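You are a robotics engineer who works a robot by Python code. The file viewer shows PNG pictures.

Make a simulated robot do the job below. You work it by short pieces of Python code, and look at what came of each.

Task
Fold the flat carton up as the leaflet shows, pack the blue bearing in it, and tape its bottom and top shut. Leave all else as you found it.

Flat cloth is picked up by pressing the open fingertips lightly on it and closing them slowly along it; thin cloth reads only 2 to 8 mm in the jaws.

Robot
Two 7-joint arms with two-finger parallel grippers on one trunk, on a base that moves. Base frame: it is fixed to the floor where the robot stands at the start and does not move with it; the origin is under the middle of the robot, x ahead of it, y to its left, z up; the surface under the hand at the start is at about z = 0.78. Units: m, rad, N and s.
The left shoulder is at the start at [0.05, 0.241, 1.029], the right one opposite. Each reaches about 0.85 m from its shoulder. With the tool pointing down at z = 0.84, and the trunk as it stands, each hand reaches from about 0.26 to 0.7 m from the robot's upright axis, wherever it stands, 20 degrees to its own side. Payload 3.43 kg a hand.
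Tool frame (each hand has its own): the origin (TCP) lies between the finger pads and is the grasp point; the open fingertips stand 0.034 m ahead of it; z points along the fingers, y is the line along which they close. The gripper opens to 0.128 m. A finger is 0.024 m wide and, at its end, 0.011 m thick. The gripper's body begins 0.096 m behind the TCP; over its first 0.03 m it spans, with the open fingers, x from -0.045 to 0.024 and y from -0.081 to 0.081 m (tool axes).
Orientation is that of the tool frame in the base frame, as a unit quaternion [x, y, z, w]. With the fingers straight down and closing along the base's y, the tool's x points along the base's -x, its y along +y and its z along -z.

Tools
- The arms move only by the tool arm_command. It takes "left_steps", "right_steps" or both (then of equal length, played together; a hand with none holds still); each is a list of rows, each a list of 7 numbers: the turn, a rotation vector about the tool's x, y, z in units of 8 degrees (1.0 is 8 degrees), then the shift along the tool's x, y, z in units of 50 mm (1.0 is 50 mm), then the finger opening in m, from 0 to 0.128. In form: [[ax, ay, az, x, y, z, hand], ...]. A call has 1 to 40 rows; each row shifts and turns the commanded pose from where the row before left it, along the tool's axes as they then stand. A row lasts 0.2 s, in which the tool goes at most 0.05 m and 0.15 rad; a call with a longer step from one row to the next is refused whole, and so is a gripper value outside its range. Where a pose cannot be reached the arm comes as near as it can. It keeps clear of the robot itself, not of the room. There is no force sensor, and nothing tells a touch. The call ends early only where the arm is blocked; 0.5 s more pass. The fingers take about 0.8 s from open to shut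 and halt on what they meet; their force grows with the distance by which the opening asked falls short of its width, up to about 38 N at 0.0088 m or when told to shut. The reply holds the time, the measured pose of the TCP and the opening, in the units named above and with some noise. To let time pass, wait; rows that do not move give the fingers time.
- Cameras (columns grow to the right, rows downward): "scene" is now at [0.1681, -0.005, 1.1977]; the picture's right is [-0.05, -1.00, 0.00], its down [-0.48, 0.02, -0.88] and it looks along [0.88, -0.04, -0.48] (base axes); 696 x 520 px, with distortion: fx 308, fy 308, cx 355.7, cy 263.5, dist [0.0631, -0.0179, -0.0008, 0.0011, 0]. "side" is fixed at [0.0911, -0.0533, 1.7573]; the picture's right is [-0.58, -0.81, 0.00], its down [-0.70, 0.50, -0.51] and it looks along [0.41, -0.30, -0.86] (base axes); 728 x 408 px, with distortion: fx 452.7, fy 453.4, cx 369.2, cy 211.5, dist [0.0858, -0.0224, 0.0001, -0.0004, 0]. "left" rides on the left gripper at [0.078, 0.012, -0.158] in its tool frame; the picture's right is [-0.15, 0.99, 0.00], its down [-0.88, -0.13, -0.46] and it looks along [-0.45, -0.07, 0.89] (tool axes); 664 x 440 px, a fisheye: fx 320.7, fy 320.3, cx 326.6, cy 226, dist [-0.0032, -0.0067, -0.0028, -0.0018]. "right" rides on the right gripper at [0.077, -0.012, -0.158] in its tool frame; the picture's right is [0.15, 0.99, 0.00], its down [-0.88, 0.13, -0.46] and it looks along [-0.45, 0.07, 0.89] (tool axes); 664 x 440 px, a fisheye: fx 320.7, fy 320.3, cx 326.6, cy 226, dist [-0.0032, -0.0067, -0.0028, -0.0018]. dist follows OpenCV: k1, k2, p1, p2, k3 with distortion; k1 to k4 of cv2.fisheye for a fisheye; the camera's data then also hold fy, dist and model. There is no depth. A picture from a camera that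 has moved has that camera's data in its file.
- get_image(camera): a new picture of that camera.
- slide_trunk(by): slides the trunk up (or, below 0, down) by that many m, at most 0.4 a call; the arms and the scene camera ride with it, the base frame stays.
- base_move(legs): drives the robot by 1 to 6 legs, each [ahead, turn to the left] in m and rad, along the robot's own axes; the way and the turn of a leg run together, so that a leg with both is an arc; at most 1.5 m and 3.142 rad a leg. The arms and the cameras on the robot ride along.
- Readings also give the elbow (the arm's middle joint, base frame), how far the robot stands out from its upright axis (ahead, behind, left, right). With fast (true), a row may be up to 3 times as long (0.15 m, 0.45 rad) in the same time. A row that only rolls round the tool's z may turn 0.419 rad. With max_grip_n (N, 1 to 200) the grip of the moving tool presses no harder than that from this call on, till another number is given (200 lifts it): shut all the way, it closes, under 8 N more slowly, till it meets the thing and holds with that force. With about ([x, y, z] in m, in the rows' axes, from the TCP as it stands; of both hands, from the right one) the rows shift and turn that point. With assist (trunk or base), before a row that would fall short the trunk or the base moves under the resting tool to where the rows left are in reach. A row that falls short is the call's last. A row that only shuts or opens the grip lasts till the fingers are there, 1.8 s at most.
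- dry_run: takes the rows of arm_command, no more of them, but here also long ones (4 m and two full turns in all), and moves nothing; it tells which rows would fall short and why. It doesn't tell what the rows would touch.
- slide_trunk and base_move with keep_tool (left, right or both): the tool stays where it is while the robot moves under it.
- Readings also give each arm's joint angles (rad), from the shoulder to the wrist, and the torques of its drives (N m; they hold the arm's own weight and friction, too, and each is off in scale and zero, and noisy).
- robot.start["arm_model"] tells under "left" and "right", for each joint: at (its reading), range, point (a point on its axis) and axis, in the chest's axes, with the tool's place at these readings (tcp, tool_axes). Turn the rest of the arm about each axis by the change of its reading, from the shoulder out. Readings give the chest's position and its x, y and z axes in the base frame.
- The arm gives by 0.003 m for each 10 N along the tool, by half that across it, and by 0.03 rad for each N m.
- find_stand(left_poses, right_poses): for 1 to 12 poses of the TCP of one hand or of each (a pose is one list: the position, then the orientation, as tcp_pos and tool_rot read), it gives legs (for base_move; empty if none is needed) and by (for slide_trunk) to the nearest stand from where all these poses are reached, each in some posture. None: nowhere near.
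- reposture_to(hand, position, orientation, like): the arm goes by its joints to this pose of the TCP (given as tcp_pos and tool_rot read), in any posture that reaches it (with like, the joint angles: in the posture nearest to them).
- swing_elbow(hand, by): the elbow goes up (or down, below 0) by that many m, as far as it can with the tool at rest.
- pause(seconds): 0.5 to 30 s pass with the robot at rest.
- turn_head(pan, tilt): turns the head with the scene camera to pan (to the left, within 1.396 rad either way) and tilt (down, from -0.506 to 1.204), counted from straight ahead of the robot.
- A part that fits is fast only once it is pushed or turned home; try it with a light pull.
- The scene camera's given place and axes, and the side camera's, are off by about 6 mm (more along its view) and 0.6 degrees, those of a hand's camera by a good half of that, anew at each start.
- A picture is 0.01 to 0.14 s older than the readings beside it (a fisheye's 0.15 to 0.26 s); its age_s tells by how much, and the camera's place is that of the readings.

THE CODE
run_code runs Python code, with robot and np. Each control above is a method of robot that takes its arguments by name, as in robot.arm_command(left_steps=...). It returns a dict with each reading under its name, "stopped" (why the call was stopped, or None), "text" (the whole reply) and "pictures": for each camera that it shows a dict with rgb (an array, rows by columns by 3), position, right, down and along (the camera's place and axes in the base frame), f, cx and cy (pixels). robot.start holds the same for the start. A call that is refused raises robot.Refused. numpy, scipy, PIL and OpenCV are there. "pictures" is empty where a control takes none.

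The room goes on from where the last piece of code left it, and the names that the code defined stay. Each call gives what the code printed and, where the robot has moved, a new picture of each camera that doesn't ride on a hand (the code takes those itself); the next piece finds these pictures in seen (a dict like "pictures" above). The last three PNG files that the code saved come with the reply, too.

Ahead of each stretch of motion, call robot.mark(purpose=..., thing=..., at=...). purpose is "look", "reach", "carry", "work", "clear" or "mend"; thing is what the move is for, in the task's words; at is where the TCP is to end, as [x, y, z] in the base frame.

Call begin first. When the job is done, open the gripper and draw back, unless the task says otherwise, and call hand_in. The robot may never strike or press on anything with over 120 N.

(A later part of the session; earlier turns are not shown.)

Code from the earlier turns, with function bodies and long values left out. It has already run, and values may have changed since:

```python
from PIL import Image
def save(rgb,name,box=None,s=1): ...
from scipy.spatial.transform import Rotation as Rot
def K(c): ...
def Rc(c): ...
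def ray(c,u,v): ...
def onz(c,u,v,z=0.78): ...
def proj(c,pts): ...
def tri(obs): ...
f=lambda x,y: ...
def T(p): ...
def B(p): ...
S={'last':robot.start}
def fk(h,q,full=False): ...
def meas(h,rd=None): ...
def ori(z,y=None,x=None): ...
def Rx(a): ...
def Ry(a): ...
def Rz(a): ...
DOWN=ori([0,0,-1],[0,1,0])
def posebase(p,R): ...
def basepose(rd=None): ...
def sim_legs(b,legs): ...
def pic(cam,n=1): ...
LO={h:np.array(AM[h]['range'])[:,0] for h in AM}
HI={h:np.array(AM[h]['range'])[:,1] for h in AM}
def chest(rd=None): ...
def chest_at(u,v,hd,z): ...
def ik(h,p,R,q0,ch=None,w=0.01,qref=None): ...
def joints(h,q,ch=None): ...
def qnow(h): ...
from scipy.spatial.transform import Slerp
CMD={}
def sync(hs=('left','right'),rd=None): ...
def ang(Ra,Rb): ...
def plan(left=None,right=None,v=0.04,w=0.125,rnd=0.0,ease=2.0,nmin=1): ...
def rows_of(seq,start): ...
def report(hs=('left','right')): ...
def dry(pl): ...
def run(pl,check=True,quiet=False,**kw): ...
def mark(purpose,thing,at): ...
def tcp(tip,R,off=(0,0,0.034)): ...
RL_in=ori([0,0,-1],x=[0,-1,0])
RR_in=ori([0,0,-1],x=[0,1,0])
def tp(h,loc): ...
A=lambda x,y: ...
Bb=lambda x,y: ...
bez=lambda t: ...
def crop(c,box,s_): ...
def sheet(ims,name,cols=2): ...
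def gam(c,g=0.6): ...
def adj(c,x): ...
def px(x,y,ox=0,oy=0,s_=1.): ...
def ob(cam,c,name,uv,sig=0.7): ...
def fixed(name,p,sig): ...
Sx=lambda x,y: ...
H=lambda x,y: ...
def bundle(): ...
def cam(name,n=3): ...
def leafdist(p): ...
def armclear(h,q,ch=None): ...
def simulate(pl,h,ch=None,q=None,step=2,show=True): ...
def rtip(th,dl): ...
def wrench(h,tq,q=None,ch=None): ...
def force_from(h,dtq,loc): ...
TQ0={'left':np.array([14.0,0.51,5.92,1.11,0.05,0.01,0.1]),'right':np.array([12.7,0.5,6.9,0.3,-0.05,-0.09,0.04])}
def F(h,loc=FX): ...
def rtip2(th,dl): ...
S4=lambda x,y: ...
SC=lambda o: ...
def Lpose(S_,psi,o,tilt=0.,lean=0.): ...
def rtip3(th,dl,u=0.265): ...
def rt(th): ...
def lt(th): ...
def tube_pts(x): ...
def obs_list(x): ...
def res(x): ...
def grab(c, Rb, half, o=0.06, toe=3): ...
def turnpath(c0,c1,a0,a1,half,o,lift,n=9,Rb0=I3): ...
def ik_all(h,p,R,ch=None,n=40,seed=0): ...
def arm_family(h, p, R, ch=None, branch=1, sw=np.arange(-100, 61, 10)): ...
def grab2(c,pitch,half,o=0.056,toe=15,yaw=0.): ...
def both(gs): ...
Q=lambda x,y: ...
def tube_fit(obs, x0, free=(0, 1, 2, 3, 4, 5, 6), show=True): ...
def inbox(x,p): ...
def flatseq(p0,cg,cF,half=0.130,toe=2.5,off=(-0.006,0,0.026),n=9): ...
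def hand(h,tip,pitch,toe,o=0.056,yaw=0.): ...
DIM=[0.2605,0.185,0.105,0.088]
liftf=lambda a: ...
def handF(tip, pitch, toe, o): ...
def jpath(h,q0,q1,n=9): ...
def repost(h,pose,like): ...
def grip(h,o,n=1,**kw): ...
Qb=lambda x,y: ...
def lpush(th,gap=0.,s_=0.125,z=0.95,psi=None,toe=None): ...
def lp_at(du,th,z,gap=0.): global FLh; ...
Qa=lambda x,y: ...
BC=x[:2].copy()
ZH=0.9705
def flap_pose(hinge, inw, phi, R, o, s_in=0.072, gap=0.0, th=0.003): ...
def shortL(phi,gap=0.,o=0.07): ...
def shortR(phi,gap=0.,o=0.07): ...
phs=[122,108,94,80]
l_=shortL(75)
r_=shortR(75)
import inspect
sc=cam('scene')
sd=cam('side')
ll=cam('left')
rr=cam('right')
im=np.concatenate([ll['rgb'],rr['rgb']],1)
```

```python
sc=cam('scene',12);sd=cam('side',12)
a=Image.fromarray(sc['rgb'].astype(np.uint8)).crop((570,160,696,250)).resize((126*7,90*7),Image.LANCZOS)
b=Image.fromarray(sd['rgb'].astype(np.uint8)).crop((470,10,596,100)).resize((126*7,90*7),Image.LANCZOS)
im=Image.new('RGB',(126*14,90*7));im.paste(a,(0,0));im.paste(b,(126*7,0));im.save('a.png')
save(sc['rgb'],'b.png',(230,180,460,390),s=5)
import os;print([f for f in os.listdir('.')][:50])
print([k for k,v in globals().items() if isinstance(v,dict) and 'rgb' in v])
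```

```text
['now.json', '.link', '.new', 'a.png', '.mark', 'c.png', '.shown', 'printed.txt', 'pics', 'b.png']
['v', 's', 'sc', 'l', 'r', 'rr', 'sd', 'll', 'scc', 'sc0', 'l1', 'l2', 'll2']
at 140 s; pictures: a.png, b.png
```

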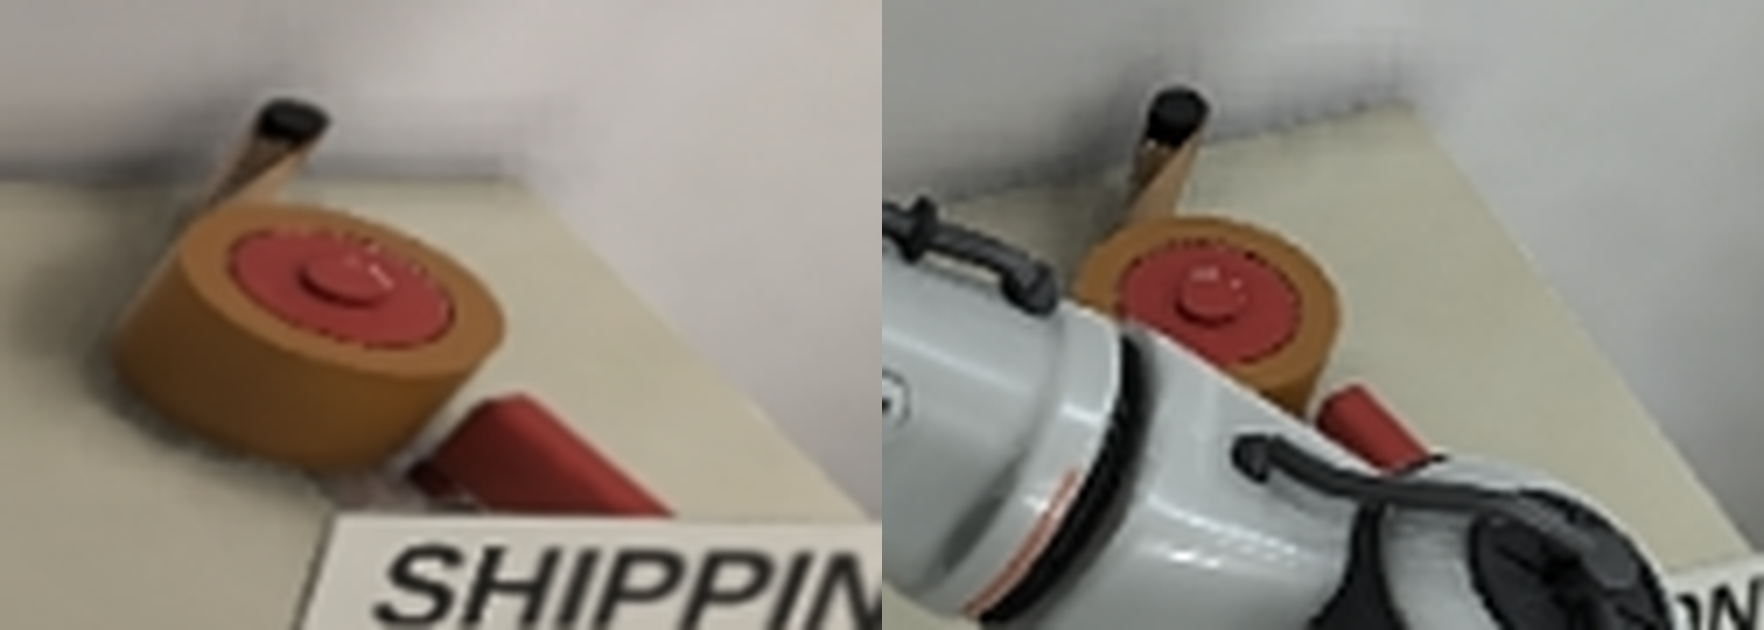

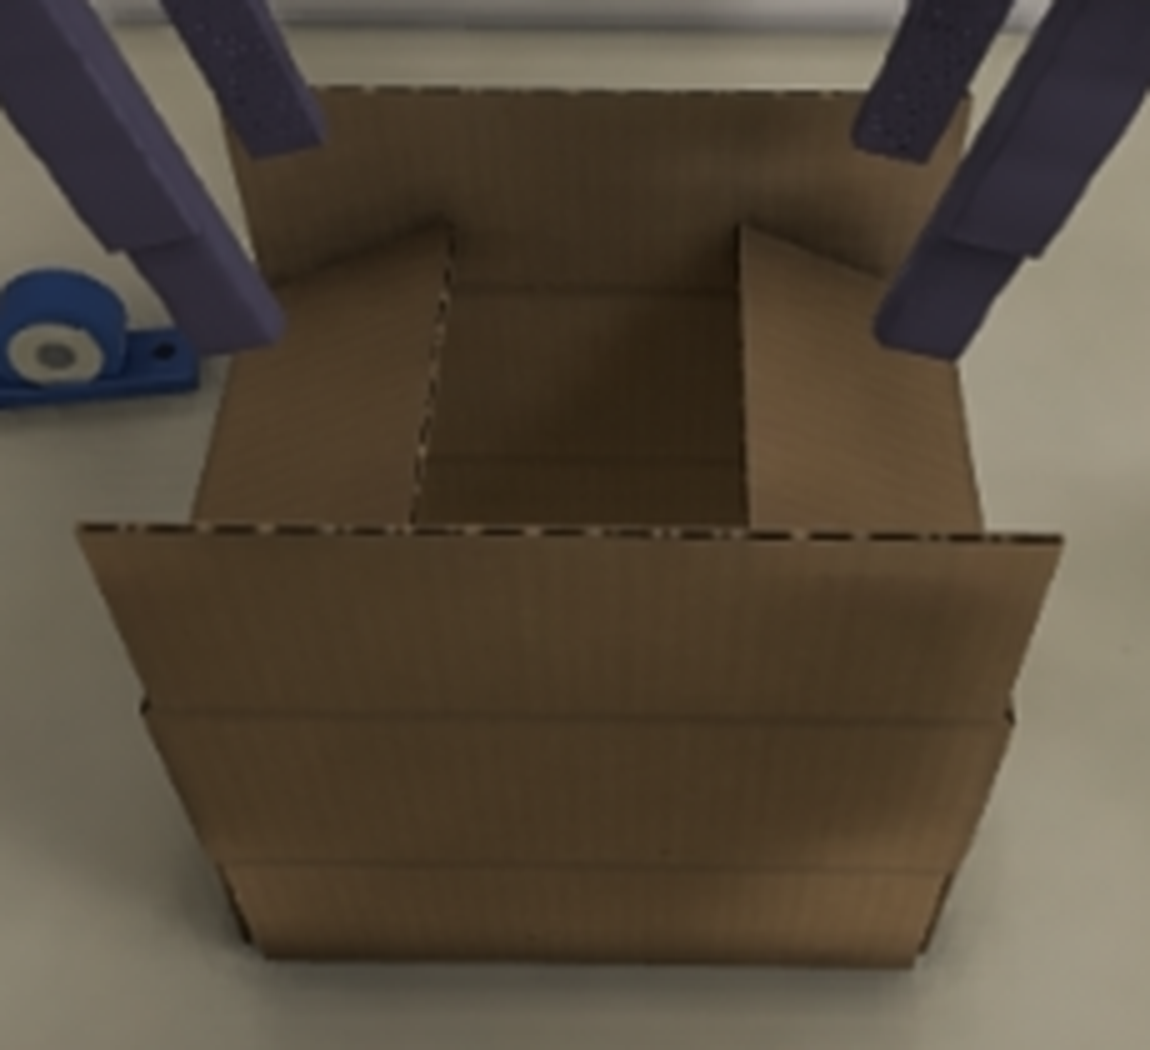

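```python
P=lambda x,y:px(x,y,230,180,5)
obs=[(sc,(-2,1,-1),P(78,527)),(sc,(-2,-1,-1),P(1062,540)),(sc,(-1,1,-1),P(143,712)),(sc,(-1,-1,-1),P(1016,718)),(sc,(1,1,-1),P(218,862)),(sc,(1,-1,-1),P(950,872)),(sc,(2,1,-1),P(265,958)),(sc,(2,-1,-1),P(912,967)),(sc,(-2,-1,1),P(970,93))]
print(DIM)
x0=np.r_[BC[0],BC[1],0.923,0,np.pi/2,0,0,DIM]
x=tube_fit(obs,x0,free=(0,1,2,3,4,5,6))
def onplane(c,uv,axis,val):
    o=T(np.array(c['position']));d=T(np.array(c['position'])+ray(c,*uv))-o;return o+d*(val-o[axis])/d[axis]
for uv in(P(450,230),P(742,226)): print(onplane(sc,uv,0,x[0]+0.087))
print(os.listdir('pics')[-20:],len(os.listdir('pics')))
```

```text
[0.2605, 0.185, 0.105, 0.088]
c [ 0.2159 -0.4695  0.923 ] rot [-0.1975 89.5574  0.2983] shear -0.21372153538832575 dims [0.2605 0.185  0.105  0.088 ] res [ 0.2  0.5  0.1  0.3  0.2 -1.1 -0.7 -0.1 -0.9 -0.1  1.1 -0.2  0.6  0.5 -0.6  0.4  0.  -0.4]
[ 0.3029 -0.417   1.0044]
[ 0.3029 -0.5224  1.0083]
['000_side.png', '416_right.json', '102_side.png', '164_side.json', '502_scene.png', '494_scene.json', '031_right.json', '082_scene.json', '019_scene.png', '542_side.png', '120_left.json', '267_left.json', '045_right.png', '212_right.png', '363_scene.json', '279_left.json', '453_scene.json', '443_side.json', '085_scene.json', '445_scene.png'] 968
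at 140 s; pictures: none, as the robot has not moved
```

```python
from scipy.spatial import cKDTree
def boxpts(lo,hi,d=0.012):
    g=[np.linspace(a,b,max(2,int(np.ceil((b-a)/d))+1)) for a,b in zip(lo,hi)];M=np.array(np.meshgrid(*g)).reshape(3,-1).T
    return M[np.any((np.abs(M-lo)<1e-9)|(np.abs(M-hi)<1e-9),1)]
def handpts(h,o):
    sy=1 if h=='left' else -1
    L=[boxpts([-0.012,o/2,-0.02],[0.012,o/2+0.012,0.034]),boxpts([-0.012,-o/2-0.012,-0.02],[0.012,-o/2,0.034]),
       boxpts([-0.015,o/2,-0.096],[0.015,o/2+0.02,-0.02]),boxpts([-0.015,-o/2-0.02,-0.096],[0.015,-o/2,-0.02]),
       boxpts([-0.045,-0.081,-0.126],[0.024,0.081,-0.096]),boxpts([-0.045,-0.075,-0.165],[0.03,0.075,-0.126]),
       boxpts([0.055,0.012*sy-0.025,-0.195],[0.11,0.012*sy+0.025,-0.15])]
    a=np.linspace(0,2*np.pi,20,endpoint=False)
    L+=[np.c_[0.048*np.cos(a),0.048*np.sin(a),np.full(20,z)] for z in np.arange(-0.285,-0.16,0.015)]
    return np.concatenate(L)
def world(h,pose): return handpts(h,pose[2])@pose[1].T+pose[0]
def handgap(pl,step=1):
    n=len(next(iter(pl.values())));out=[]
    for i in range(0,n,step):
        a=world('left',pl['left'][i] if 'left' in pl else CMD['left']);b=world('right',pl['right'][i] if 'right' in pl else CMD['right'])
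        out.append(cKDTree(a).query(b)[0].min())
    return np.round(out,3)
BC=np.array([0.215,-0.4695]);ZL=0.974
def RN(p): return Ry(-p)@DOWN
def RFar(p): return Ry(-p)@Rz(180)@DOWN
def sfun(phi): return np.interp(phi,[0,50,90],[0.079,0.068,0.072])
def nearL(phi,gap=0.,o=0.07): return flap_pose([BC[0]-0.091,BC[1],ZL],[1,0,0],phi,RN(np.interp(phi,[0,90],[18,28])),o,s_in=sfun(phi),gap=gap,th=0.0015)
def farR(phi,gap=0.,o=0.11): return flap_pose([BC[0]+0.091,BC[1],ZL],[-1,0,0],phi,RFar(np.interp(phi,[0,90],[10,0])),o,s_in=sfun(phi),gap=gap,th=0.0015)
def holdR(z,o=0.11): R=RFar(0);return (tcp([BC[0]+0.04,BC[1],z],R),R,o)
up=lambda ps,dz:(ps[0]+[0,0,dz],ps[1],ps[2])
n0=nearL(0,0.012)
pl1=plan(left=[up(n0,0.035),n0,nearL(0,0.005)],right=[holdR(1.085),holdR(1.015),holdR(ZH+0.003-0.026)],v=[0.04,0.03,0.018],rnd=0.6)
print(len(pl1['left']),handgap(pl1));print(dry(pl1))
sl=simulate(pl1,'left',step=4);sr=simulate(pl1,'right',step=4)
print('near');simulate([nearL(p) for p in(0,30,60,90)],'left',q=sl[-1][1],step=1)
print('far');simulate([holdR(1.08),up(farR(0,0.012),0.03)]+[farR(p) for p in(0,30,60,90)],'right',q=sr[-1][1],step=1)
print(handgap({'left':[nearL(p) for p in(0,30,60,90)],'right':[holdR(0.947)]*4}),handgap({'left':[nearL(90)]*2,'right':[holdR(1.08),farR(90)]}))
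print('min u of left hand',min(world('left',p)[:,0].min() for p in pl1['left']))
```

```text
21 [0.116 0.097 0.083 0.071 0.049 0.034 0.028 0.021 0.017 0.018 0.03  0.048 0.074 0.102 0.108 0.108 0.106 0.103 0.101 0.098 0.096]
every row is in reach
0 [ 2.1   0.61 -1.94  1.65 -1.    1.3  -0.71] 0.0 0.0 leaf 0.641 elbow [ 0.016 -0.085  1.36 ]
4 [ 2.13  0.53 -1.89  1.8  -1.1   1.32 -0.93] 0.0 0.0 leaf 0.599 elbow [ 0.022 -0.107  1.376]
8 [ 2.18  0.43 -1.84  1.94 -1.2   1.33 -1.14] 0.0 0.0 leaf 0.568 elbow [ 0.026 -0.135  1.393]
12 [ 2.22  0.32 -1.78  2.08 -1.3   1.33 -1.33] 0.0 0.0 leaf 0.556 elbow [ 0.027 -0.168  1.411]
16 [ 2.18  0.26 -1.82  2.15 -1.42  1.27 -1.33] 0.0 0.0 leaf 0.538 elbow [ 0.038 -0.186  1.404]
20 [ 2.17  0.26 -1.82  2.14 -1.42  1.27 -1.34] 0.0 0.0 leaf 0.535 elbow [ 0.039 -0.185  1.402]
0 [ 1.56  0.52 -1.2   1.62  1.7  -1.71 -0.47] 0.0 0.0 leaf 0.255 elbow [ 0.076 -0.867  1.237]
4 [ 1.6   0.36 -1.23  1.45  1.68 -1.78 -0.94] 0.0 0.0 leaf 0.259 elbow [ 0.093 -0.822  1.247]
8 [ 1.64  0.21 -1.27  1.28  1.64 -1.82 -1.43] 0.0 0.0 leaf 0.279 elbow [ 0.103 -0.774  1.26 ]
12 [ 1.68  0.06 -1.32  1.12  1.59 -1.84 -1.92] 0.0 0.0 leaf 0.308 elbow [ 0.104 -0.729  1.273]
16 [ 1.56  0.06 -1.41  1.16  1.5  -1.72 -2.03] 0.0 0.0 leaf 0.28 elbow [ 0.106 -0.727  1.234]
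20 [ 1.47  0.07 -1.46  1.17  1.44 -1.62 -2.03] 0.0 0.0 leaf 0.26 elbow [ 0.105 -0.73   1.204]
near
0 [ 2.17  0.27 -1.83  2.12 -1.43  1.27 -1.36] 0.0 0.0 leaf 0.533 elbow [ 0.04  -0.184  1.4  ]
1 [ 2.13  0.25 -1.9   2.07 -1.54  1.23 -1.37] 0.0 0.0 leaf 0.514 elbow [ 0.047 -0.188  1.39 ]
2 [ 2.08  0.22 -1.97  2.06 -1.69  1.19 -1.32] 0.0 0.0 leaf 0.495 elbow [ 0.057 -0.196  1.375]
3 [ 2.04  0.19 -2.03  2.07 -1.83  1.17 -1.22] 0.0 0.0 leaf 0.485 elbow [ 0.065 -0.205  1.363]
far
0 [ 1.69  0.03 -1.34  1.09  1.57 -1.83 -2.05] 0.0 0.0 leaf 0.314 elbow [ 0.103 -0.718  1.274]
1 [ 1.73 -0.04 -1.4   0.89  1.44 -1.69 -2.21] 0.0 0.0 leaf 0.334 elbow [ 0.1   -0.697  1.284]
2 [ 1.67  0.01 -1.42  1.02  1.43 -1.66 -2.13] 0.0 0.0 leaf 0.312 elbow [ 0.104 -0.712  1.267]
3 [ 1.64  0.06 -1.42  1.16  1.46 -1.69 -2.04] 0.0 0.0 leaf 0.295 elbow [ 0.105 -0.727  1.256]
4 [ 1.58  0.08 -1.43  1.23  1.48 -1.69 -1.99] 0.0 0.0 leaf 0.28 elbow [ 0.106 -0.734  1.239]
5 [ 1.52  0.08 -1.45  1.22  1.48 -1.66 -1.99] 0.0 0.0 leaf 0.266 elbow [ 0.106 -0.734  1.219]
[0.091 0.062 0.048 0.049] [0.081 0.04 ]
min u of left hand -0.07615836011739353
at 140 s; pictures: scene, side
```

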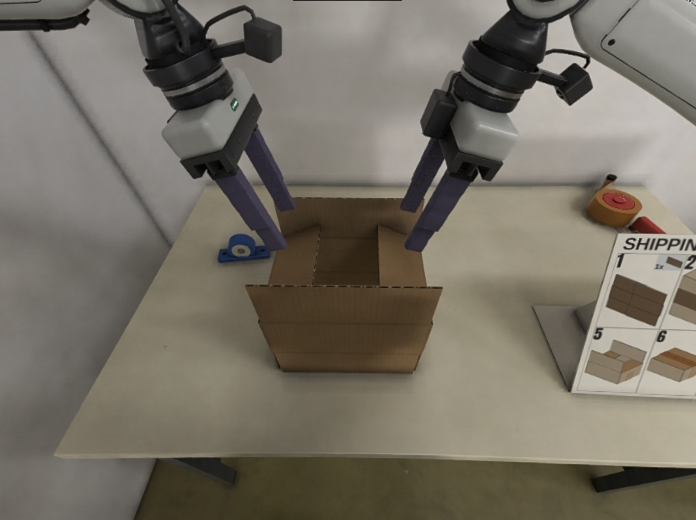

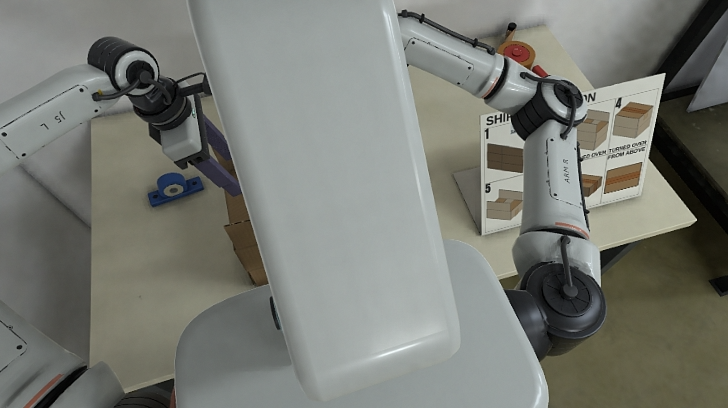

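```python
def nearL(phi,gap=0.,o=0.07): return flap_pose([BC[0]-0.091,BC[1],ZL],[1,0,0],phi,RN(np.interp(phi,[0,90],[8,28])),o,s_in=sfun(phi),gap=gap,th=0.0015)
def mid(a,b,t,dp=(0,0,0),tr=None):
    R=Slerp([0,1],Rot.from_matrix([a[1],b[1]]))(t if tr is None else tr).as_matrix();return (a[0]+(b[0]-a[0])*t+np.array(dp),R,a[2]+(b[2]-a[2])*t)
n0=nearL(0,0.014);n1=up(n0,0.035)
pl1=plan(left=[mid(CMD['left'],n1,0.5,(-0.025,0.035,0)),n1,n0,nearL(0,0.005)],right=[mid(CMD['right'],holdR(1.085),0.5,(0.008,-0.01,0)),holdR(1.085),holdR(1.015),holdR(ZH+0.003-0.026)],v=[0.04,0.04,0.03,0.018],rnd=0.6)
print(len(pl1['left']),handgap(pl1),'min u',min(world('left',p)[:,0].min() for p in pl1['left']))
for i in range(0,len(pl1['left']),2):
    w=world('left',pl1['left'][i]);w2=world('right',pl1['right'][i]);k=w[:,2].argmin();print(i,np.round(w[k],3),np.round(w[w[:,2]<1.07][:,0].max(),3) if (w[:,2]<1.07).any() else None, np.round(w2[w2[:,2]<1.07][:,0].max(),3) if (w2[:,2]<1.07).any() else None)
assert handgap(pl1).min()>0.03
mark('work','short flaps of the carton',pl1['right'][-1][0])
run(pl1)
TQ0['left']=np.array(S['last']['left_joint torques'])
ll=cam('left');rr=cam('right');save(np.concatenate([ll['rgb'],rr['rgb']],1),'a.png',s=1.3)
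```

```text
21 [0.119 0.108 0.103 0.097 0.083 0.076 0.074 0.061 0.045 0.036 0.037 0.046 0.063 0.085 0.087 0.087 0.084 0.08  0.078 0.076 0.075] min u -0.04409778040517838
0 [ 0.162 -0.366  1.081] None None
2 [ 0.142 -0.358  1.079] None None
4 [ 0.123 -0.352  1.079] None None
6 [ 0.107 -0.348  1.08 ] None None
8 [ 0.104 -0.362  1.081] None None
10 [ 0.083 -0.392  1.082] None None
12 [ 0.084 -0.411  1.083] None None
14 [ 0.085 -0.434  1.07 ] None 0.267
16 [ 0.086 -0.434  1.051] 0.11 0.27
18 [ 0.091 -0.434  1.05 ] 0.114 0.27
20 [ 0.094 -0.434  1.05 ] 0.118 0.27
left p [ 0.1    -0.4707  1.0836] err mm [-0.9 -1.2 -1.4] rot [-0.1 -0.3  0. ] open 0.0708 
   q [2.1, 0.295, -1.782, 1.993, -1.265, 1.337, -1.534] elbow [ 0.048 -0.176  1.38 ] tq [10.5, 0.99, 4.99, -1.89, -0.07, 0.11, 0.08]
right p [ 0.2552 -0.471   0.9837] err mm [ 0.2 -1.5  2.2] rot [ 0.  -0.2 -0.1] open 0.1102 
   q [1.48, 0.073, -1.459, 1.182, 1.445, -1.632, -2.021] elbow [ 0.103 -0.73   1.202] tq [12.41, -1.11, 4.93, 0.03, -0.11, 0.08, -0.01]
t 144.5 chest [-0.2603 -0.4942  1.2297]
at 145 s; pictures: scene, side, a.png
```

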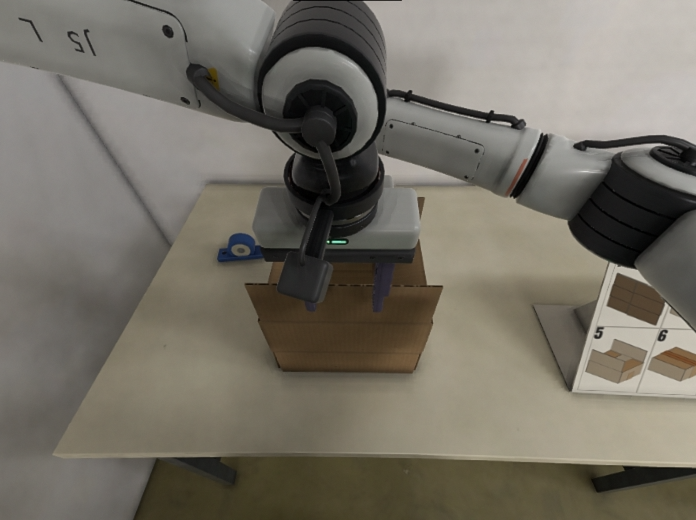

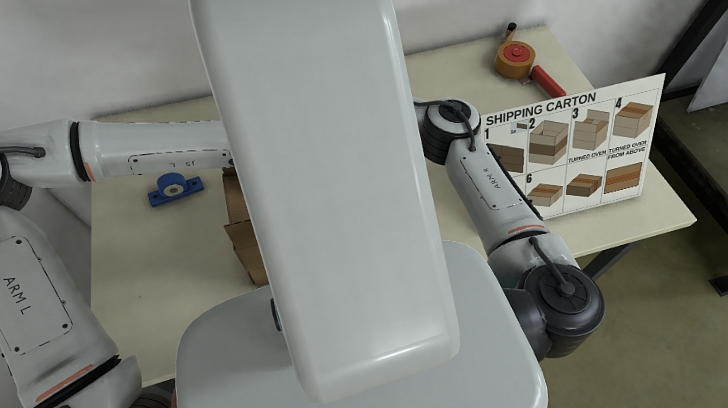

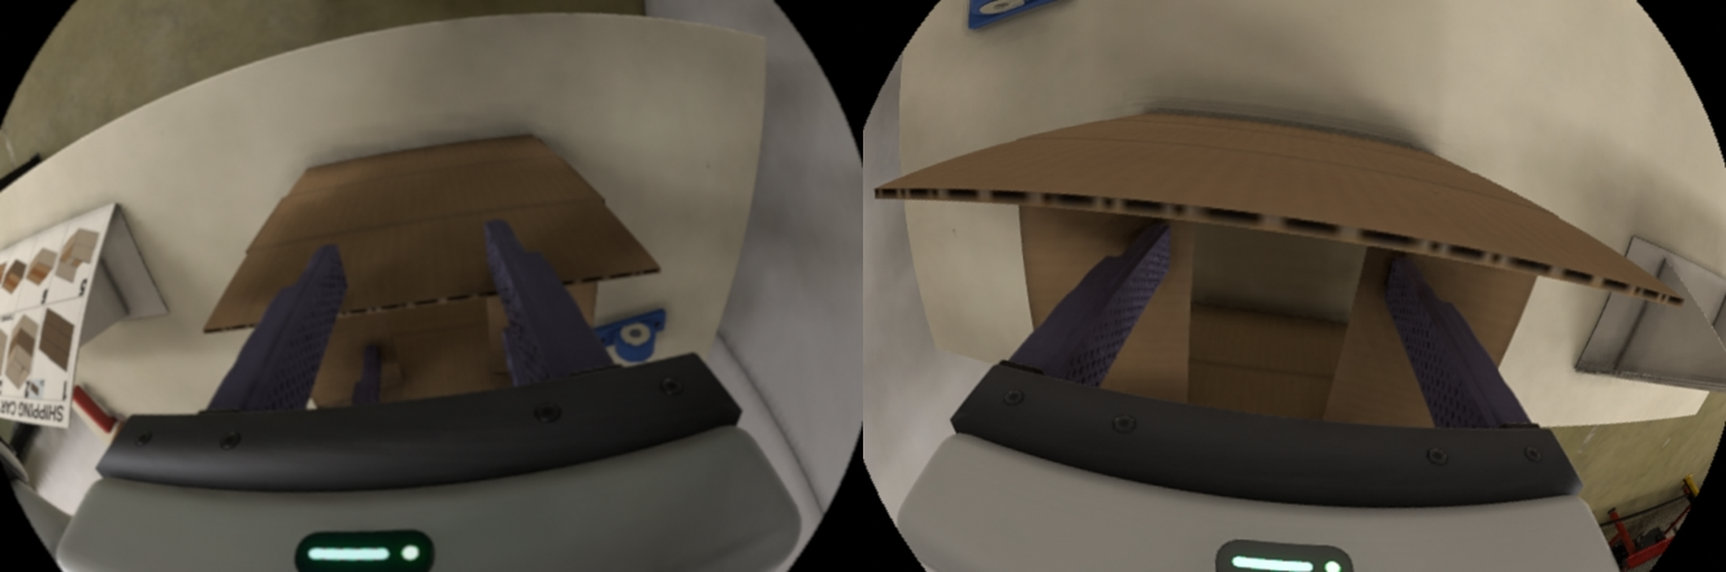

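```python
pl=plan(left=[nearL(p) for p in range(0,51,10)],v=0.014,ease=1)
mark('work','near long flap of the carton',nearL(90)[0])
run(pl);print(F('left'))
ll=cam('left');rr=cam('right');save(np.concatenate([ll['rgb'],rr['rgb']],1),'a.png',s=1.3)
sd=cam('side',10);save(sd['rgb'],'b.png',(470,10,680,240),s=5)
```

```text
left p [ 0.15   -0.4724  1.0477] err mm [-2.6 -2.9  0.6] rot [-0.2  0.2  0. ] open 0.0708 
   q [2.072, 0.255, -1.909, 2.002, -1.541, 1.227, -1.445] elbow [ 0.061 -0.186  1.371] tq [12.0, 3.12, 4.03, -3.05, -1.52, 0.17, 0.1]
t 146.1 chest [-0.2603 -0.4943  1.2294]
[4.6706 2.4661 0.9932]
at 146 s; pictures: scene, side, a.png, b.png
```

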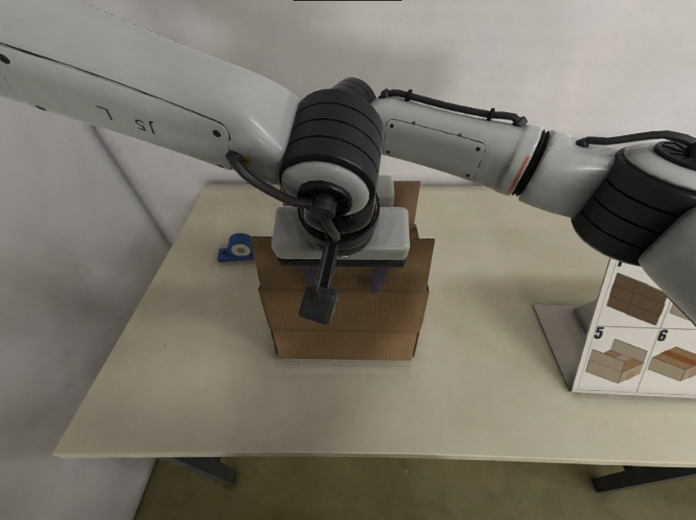

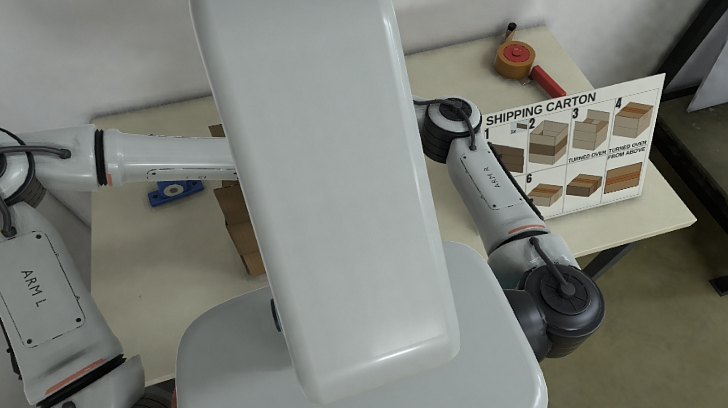

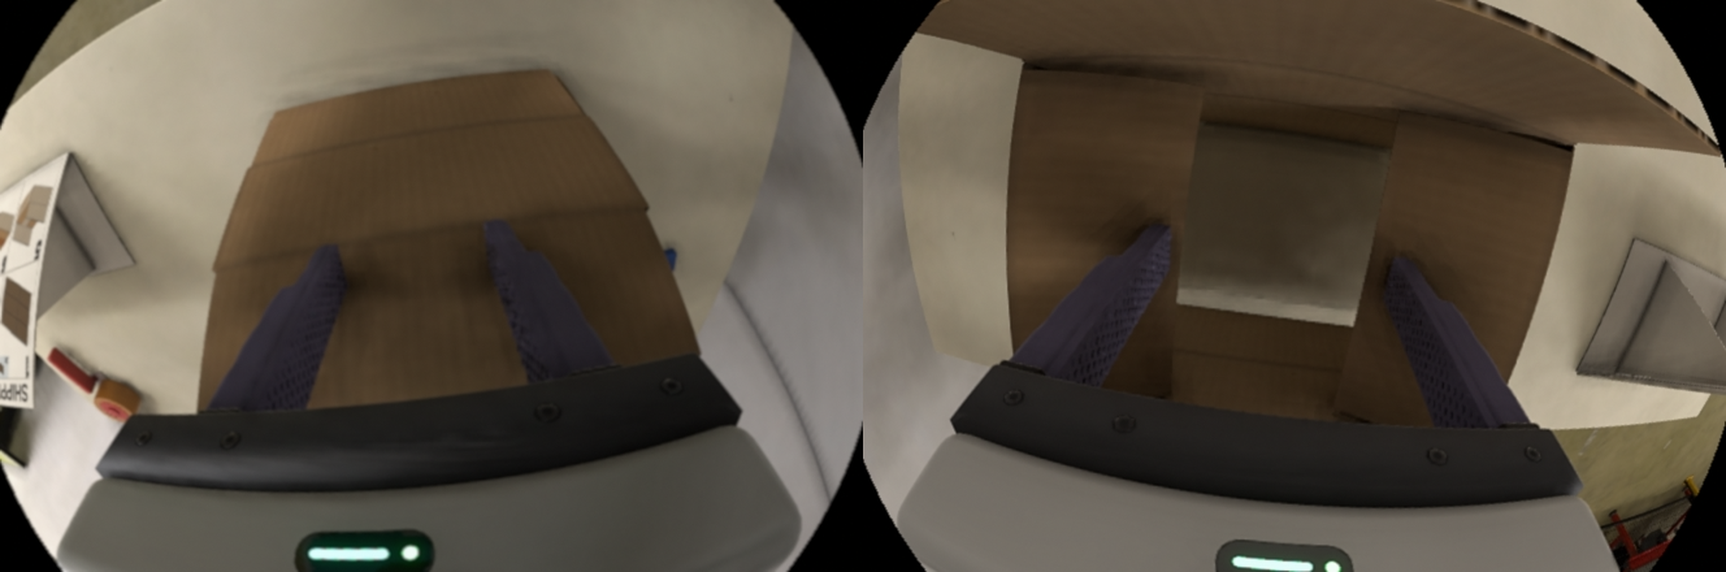

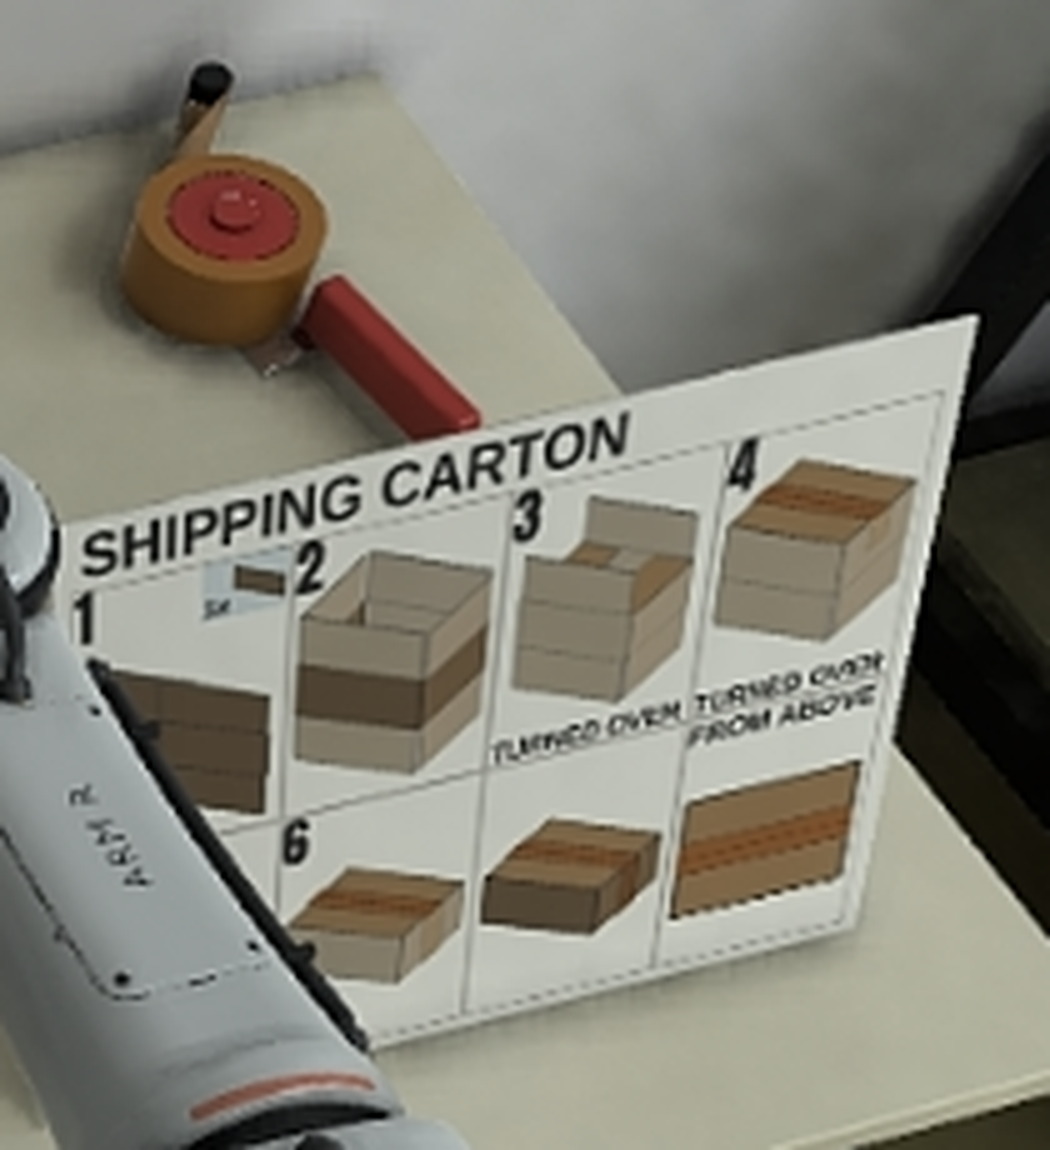

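```python
sc=cam('scene',8)
save(sc['rgb'],'a.png',(230,170,460,380),s=5)
save(ll['rgb'],'b.png',s=2.2);save(rr['rgb'],'c.png',s=2.2)
```

```text
at 146 s; pictures: a.png, b.png, c.png
```

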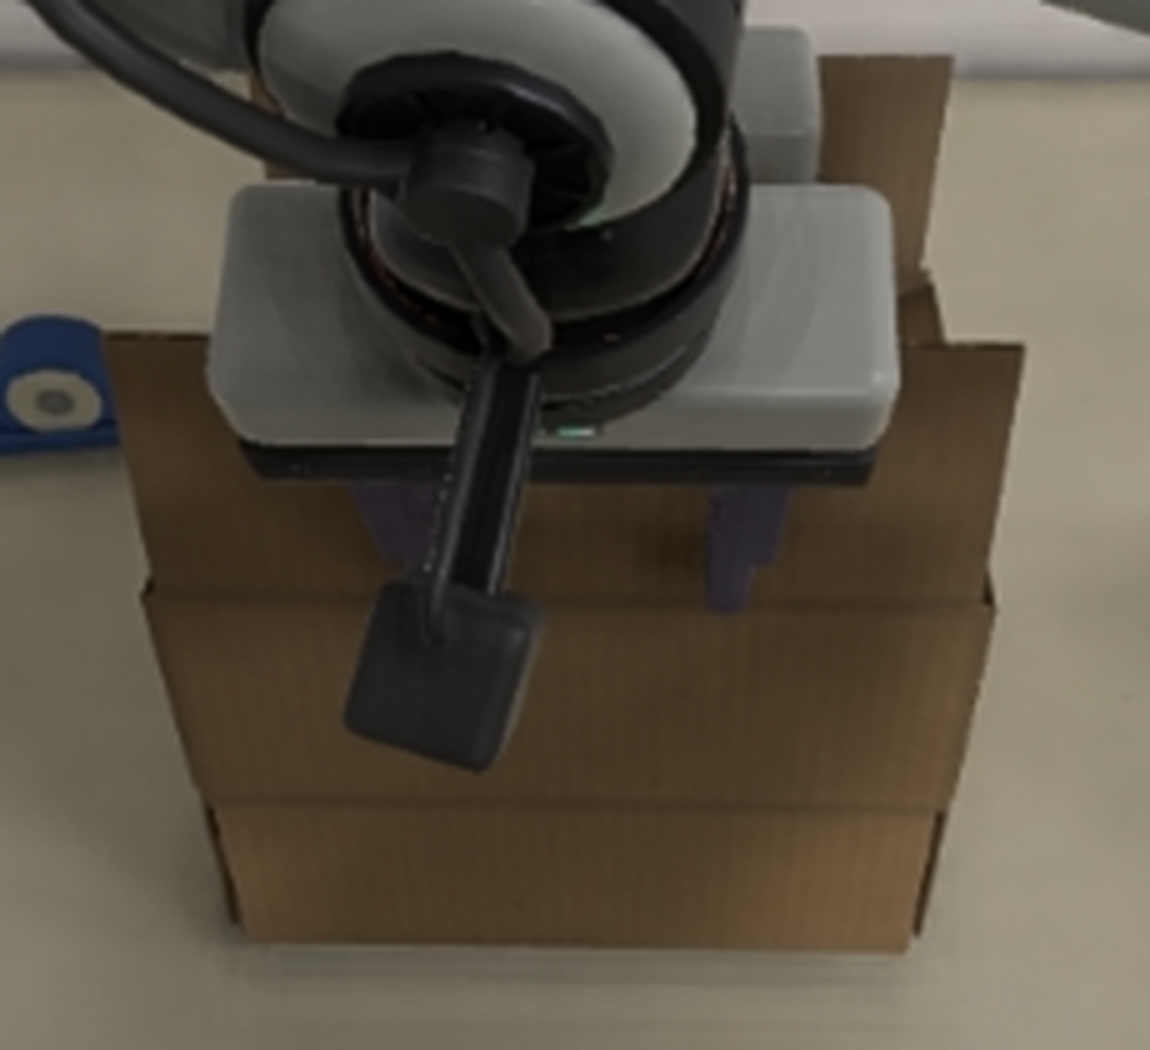

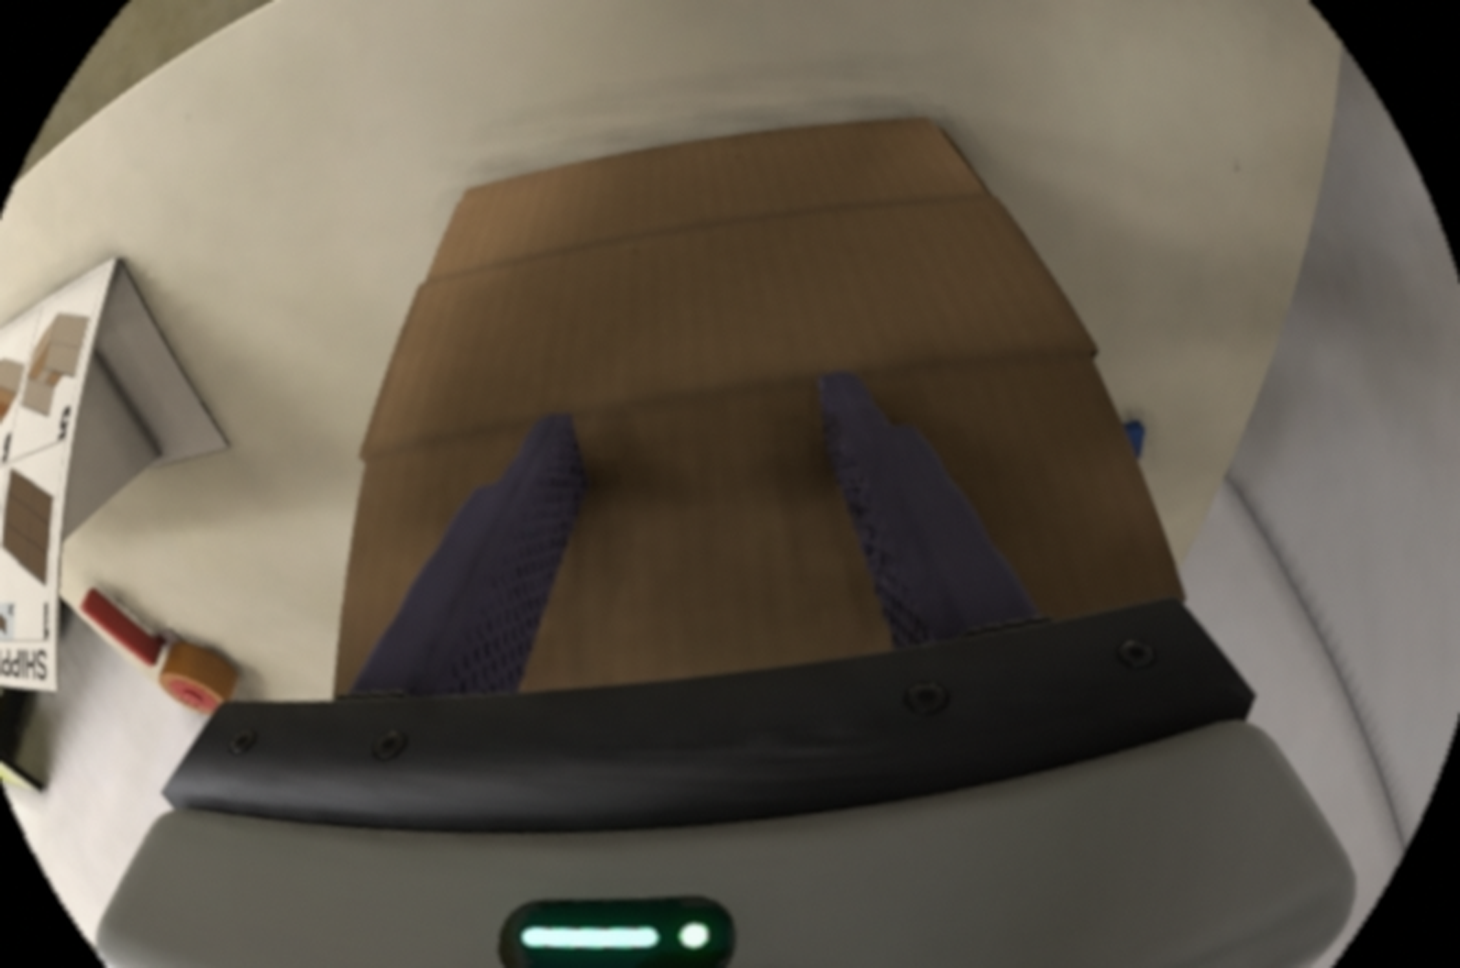

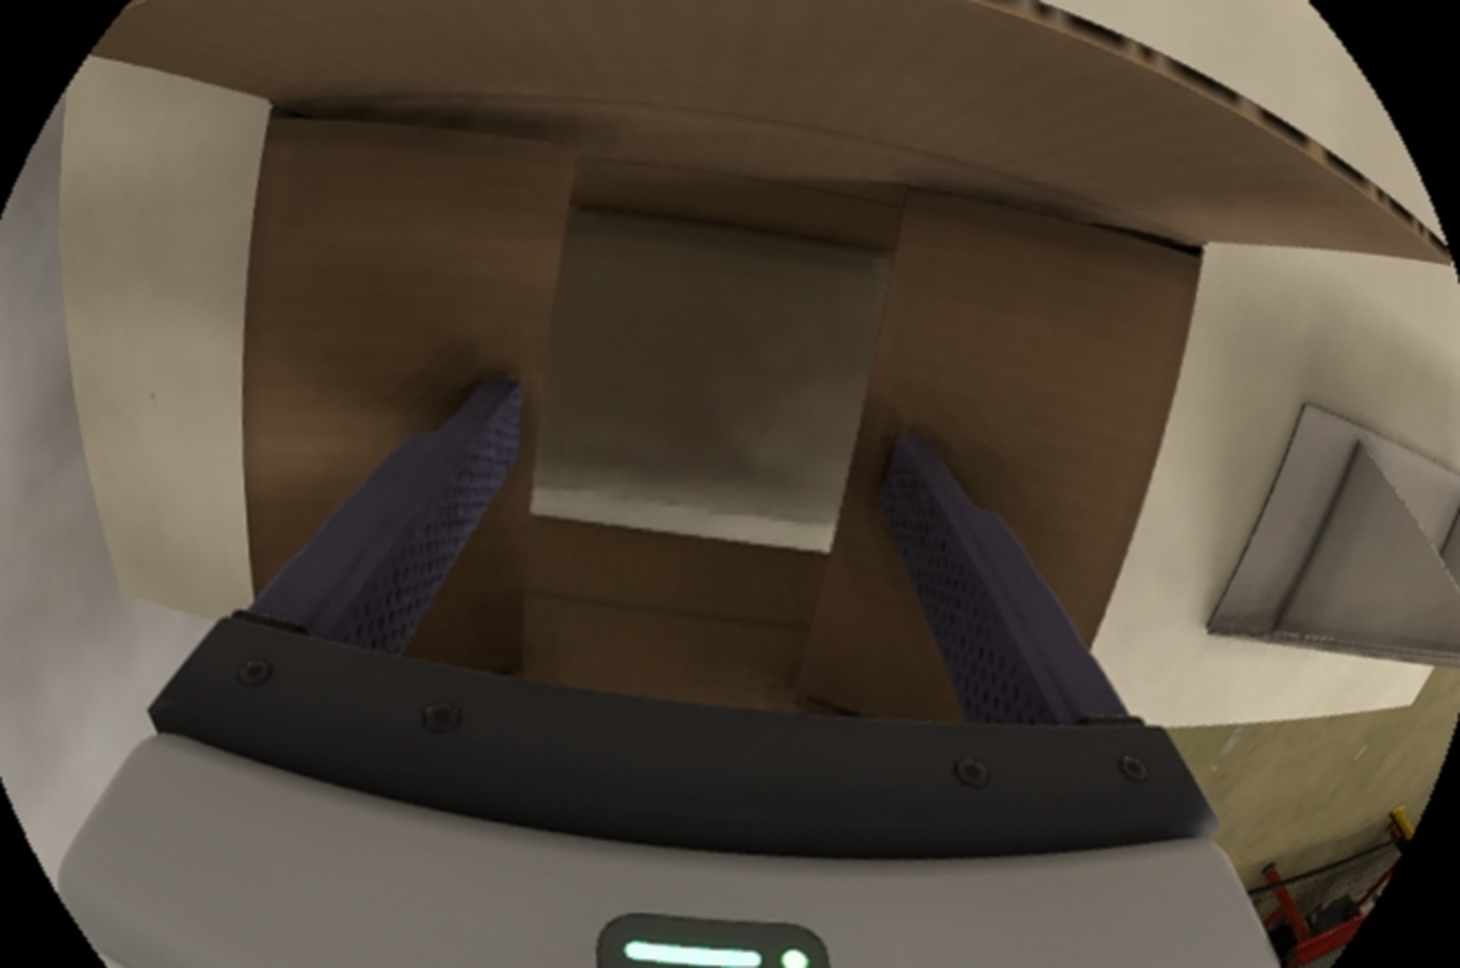

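```python
P=lambda x,y:px(x,y,230,170,5);Q=lambda x,y:px(x,y,0,0,2.2)
obs=[(sc,(-1,1,-1),P(143,597)),(sc,(-1,-1,-1),P(996,607)),(sc,(1,1,-1),P(203,803)),(sc,(1,-1,-1),P(950,812)),(sc,(-2,-1,1),P(953,57)),(sc,(-1,-1,1),P(932,285)),
(ll,(-1,1,-1),Q(1097,353)),(ll,(-1,-1,-1),Q(361,457)),(ll,(1,1,-1),Q(997,197)),(ll,(1,-1,-1),Q(419,287)),(rr,(-1,1,1),Q(270,103)),(rr,(-1,-1,1),Q(1205,243))]
x=tube_fit(obs,x0)
pt,*_=tube_pts(x)
for k in[(-0.0525,0,-0.0925),(-0.0525,0,0.0925),(0.1405,0,-0.0925),(0.1405,0,0.0925)]: print(k,pt(*k))
print('near flap tips',onplane(sc,P(105,335),1,x[1]+0.125),onplane(sc,P(1025,347),1,x[1]-0.125))
print('near lower flap',onplane(sc,P(243,940),1,x[1]+0.125),onplane(sc,P(908,952),1,x[1]-0.125))
print('left tip',meas('left')[0]+meas('left')[1]@[-0.012,0,0.034])
```

```text
c [ 0.2483 -0.4676  0.931 ] rot [-0.2198 98.4672  0.0005] shear -2.1063252165680675 dims [0.2605 0.185  0.105  0.088 ] res [-0.7 -0.7 -1.4 -0.6 -0.7  1.  -1.4  1.2 -0.3  0.8 -0.4 -2.9 -0.7  0.7 -1.1 -0.1 -1.8 -1.7  0.4 -4.  -0.2 -0.1  1.4 -0.6]
(-0.0525, 0, -0.0925) [ 0.1646 -0.4642  0.9966]
(-0.0525, 0, 0.0925) [ 0.3474 -0.4706  0.9693]
(0.1405, 0, -0.0925) [ 0.1361 -0.4647  0.8057]
(0.1405, 0, 0.0925) [ 0.319  -0.4711  0.7784]
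near flap tips [ 0.1839 -0.3426  1.0861] [ 0.1924 -0.5926  1.0785]
near lower flap [ 0.1293 -0.3426  0.8299] [ 0.1403 -0.5926  0.8049]
left tip [ 0.1724 -0.4725  1.0194]
at 146 s; pictures: none, as the robot has not moved
```

```python
def pinchL(side,phi,toe,camup=True,o=0.0,s_=0.055,vin=0.06,back=0.,bc=None,zl=None):
    # side -1 near, +1 far; TCP on the flap, s_ above the crease, vin in from its left end
    bc=BC if bc is None else bc;zl=ZL if zl is None else zl
    R0=Rx(-toe)@(RR_in if camup else RL_in)
    hinge=np.array([bc[0]+side*0.091,bc[1]+0.125-vin,zl]);Rr=Ry(-side*phi)
    return (hinge+Rr@(np.array([0,0,s_])-R0[:,2]*back),Rr@R0,o)
for side,toe,s_,vin in((-1,80,0.07,0.04),(-1,65,0.065,0.03),(1,45,0.065,0.025),(1,60,0.065,0.03)):
  for camup in(True,False):
    print('side',side,'toe',toe,'camup',camup)
    a=pinchL(side,0,toe,camup,0.04,s_,vin,0.08)
    pl=plan(left=[a,pinchL(side,0,toe,camup,0.04,s_,vin)]);q=simulate(pl,'left',step=3,show=False)
    print('  approach err',max(k[2] for k in q).round(4),max(k[3] for k in q).round(3),len(pl['left']))
    simulate([pinchL(side,p,toe,camup,0,s_,vin) for p in(0,25,50,72)],'left',q=q[-1][1],step=1)
```

```text
side -1 toe 80 camup True
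  approach err 0.0249 0.063 19
0 [ 1.89  1.02 -2.48  1.92 -2.78 -0.82 -2.32] 0.0 0.0 leaf 0.74 elbow [-0.052  0.009  1.268]
1 [ 1.87  0.85 -2.53  1.72 -2.68 -1.   -1.92] 0.0 0.0 leaf 0.733 elbow [-0.011 -0.023  1.276]
2 [ 1.77  0.7  -2.56  1.5  -2.58 -1.2  -1.54] 0.0 0.0 leaf 0.73 elbow [ 0.024 -0.057  1.262]
3 [ 1.65  0.6  -2.57  1.32 -2.52 -1.34 -1.2 ] 0.0 0.0 leaf 0.729 elbow [ 0.044 -0.081  1.234]
side -1 toe 80 camup False
  approach err 0.0 0.0 22
0 [ 1.33  1.18 -1.76  1.92 -0.13  0.79 -1.9 ] 0.0 0.0 leaf 0.74 elbow [-0.089  0.03   1.194]
1 [ 1.4   1.05 -1.85  1.72 -0.06  0.93 -1.51] 0.0 0.0 leaf 0.733 elbow [-0.052  0.01   1.195]
2 [ 1.4   0.91 -1.92  1.5   0.05  1.09 -1.18] 0.0 0.0 leaf 0.73 elbow [-0.018 -0.015  1.187]
3 [ 1.35  0.8  -1.97  1.32  0.15  1.23 -0.91] 0.0 0.0 leaf 0.729 elbow [ 0.004 -0.039  1.172]
side -1 toe 65 camup True
  approach err 0.0661 0.238 18
0 [ 2.04  0.93 -2.57  1.96 -2.86 -0.67 -2.17] 0.0222 0.057 leaf 0.72 elbow [-0.039 -0.007  1.302]
1 [ 1.98  0.76 -2.57  1.68 -2.86 -1.   -1.72] 0.0088 0.028 leaf 0.721 elbow [ 0.001 -0.042  1.306]
2 [ 1.82  0.61 -2.57  1.37 -2.79 -1.31 -1.37] 0.0 0.0 leaf 0.721 elbow [ 0.039 -0.079  1.278]
3 [ 1.62  0.48 -2.56  1.08 -2.68 -1.57 -1.07] 0.0 0.0 leaf 0.722 elbow [ 0.063 -0.114  1.227]
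side -1 toe 65 camup False
  approach err 0.0 0.0 20
0 [ 1.55  1.2  -1.86  2.   -0.49  0.74 -1.5 ] 0.0 0.0 leaf 0.736 elbow [-0.091  0.033  1.222]
1 [ 1.55  1.01 -1.89  1.7  -0.32  1.01 -1.24] 0.0 0.0 leaf 0.726 elbow [-0.039  0.004  1.22 ]
2 [ 1.48  0.82 -1.92  1.37 -0.16  1.28 -1.02] 0.0 0.0 leaf 0.721 elbow [ 0.006 -0.035  1.202]
3 [ 1.37  0.65 -1.95  1.08 -0.02  1.51 -0.8 ] 0.0 0.0 leaf 0.722 elbow [ 0.033 -0.074  1.171]
side 1 toe 45 camup True
  approach err 0.0795 0.429 17
0 [ 1.93  0.43 -2.57  1.14 -2.86 -1.02 -1.87] 0.021 0.145 leaf 0.7 elbow [ 0.058 -0.129  1.315]
1 [ 2.1   0.67 -2.57  1.72 -2.86 -0.38 -2.32] 0.0114 0.056 leaf 0.688 elbow [ 0.006 -0.065  1.342]
2 [ 1.79  1.01 -2.21  2.   -2.86  0.04 -2.95] 0.0 0.0 leaf 0.693 elbow [-0.043  0.005  1.258]
3 [ 1.86  0.98 -2.21  2.07 -2.86  0.17 -3.  ] 0.05 0.293 leaf 0.678 elbow [-0.039  0.     1.272]
side 1 toe 45 camup False
  approach err 0.0 0.0 19
0 [ 1.63  0.67 -1.76  1.22 -0.72  1.12 -1.28] 0.0 0.0 leaf 0.7 elbow [ 0.038 -0.072  1.241]
1 [ 1.63  0.93 -1.8   1.72 -1.02  0.63 -1.3 ] 0.0 0.0 leaf 0.693 elbow [-0.018 -0.012  1.238]
2 [ 1.37  1.1  -1.69  2.   -1.79  0.24 -1.03] 0.0 0.0 leaf 0.693 elbow [-0.064  0.017  1.196]
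3 [ 0.51  1.04 -0.96  2.03 -2.39  0.13 -1.09] 0.0 0.0 leaf 0.693 elbow [-0.125  0.008  1.086]
side 1 toe 60 camup True
  approach err 0.0232 0.122 18
0 [ 1.89  0.51 -2.51  1.16 -2.83 -1.07 -1.94] 0.0 0.0 leaf 0.722 elbow [ 0.05  -0.106  1.3  ]
1 [ 1.93  0.76 -2.43  1.57 -2.86 -0.65 -2.42] 0.0 0.0 leaf 0.717 elbow [ 0.006 -0.045  1.299]
2 [ 1.66  0.99 -2.13  1.79 -2.86 -0.38 -3.  ] 0.001 0.006 leaf 0.717 elbow [-0.036  0.001  1.235]
3 [ 1.82  0.95 -2.22  1.83 -2.86 -0.3  -3.  ] 0.0547 0.322 leaf 0.704 elbow [-0.028 -0.006  1.265]
side 1 toe 60 camup False
  approach err 0.0 0.0 20
0 [ 1.48  0.71 -1.66  1.16 -0.51  1.11 -1.49] 0.0 0.0 leaf 0.722 elbow [ 0.03  -0.062  1.205]
1 [ 1.38  0.93 -1.59  1.57 -0.64  0.73 -1.77] 0.0 0.0 leaf 0.717 elbow [-0.022 -0.012  1.192]
2 [ 1.09  1.05 -1.4   1.79 -0.66  0.44 -2.25] 0.0 0.0 leaf 0.717 elbow [-0.067  0.01   1.153]
3 [ 0.59  1.   -0.97  1.81 -0.58  0.39 -2.88] 0.0 0.0 leaf 0.717 elbow [-0.109  0.001  1.085]
at 146 s; pictures: none, as the robot has not moved
```

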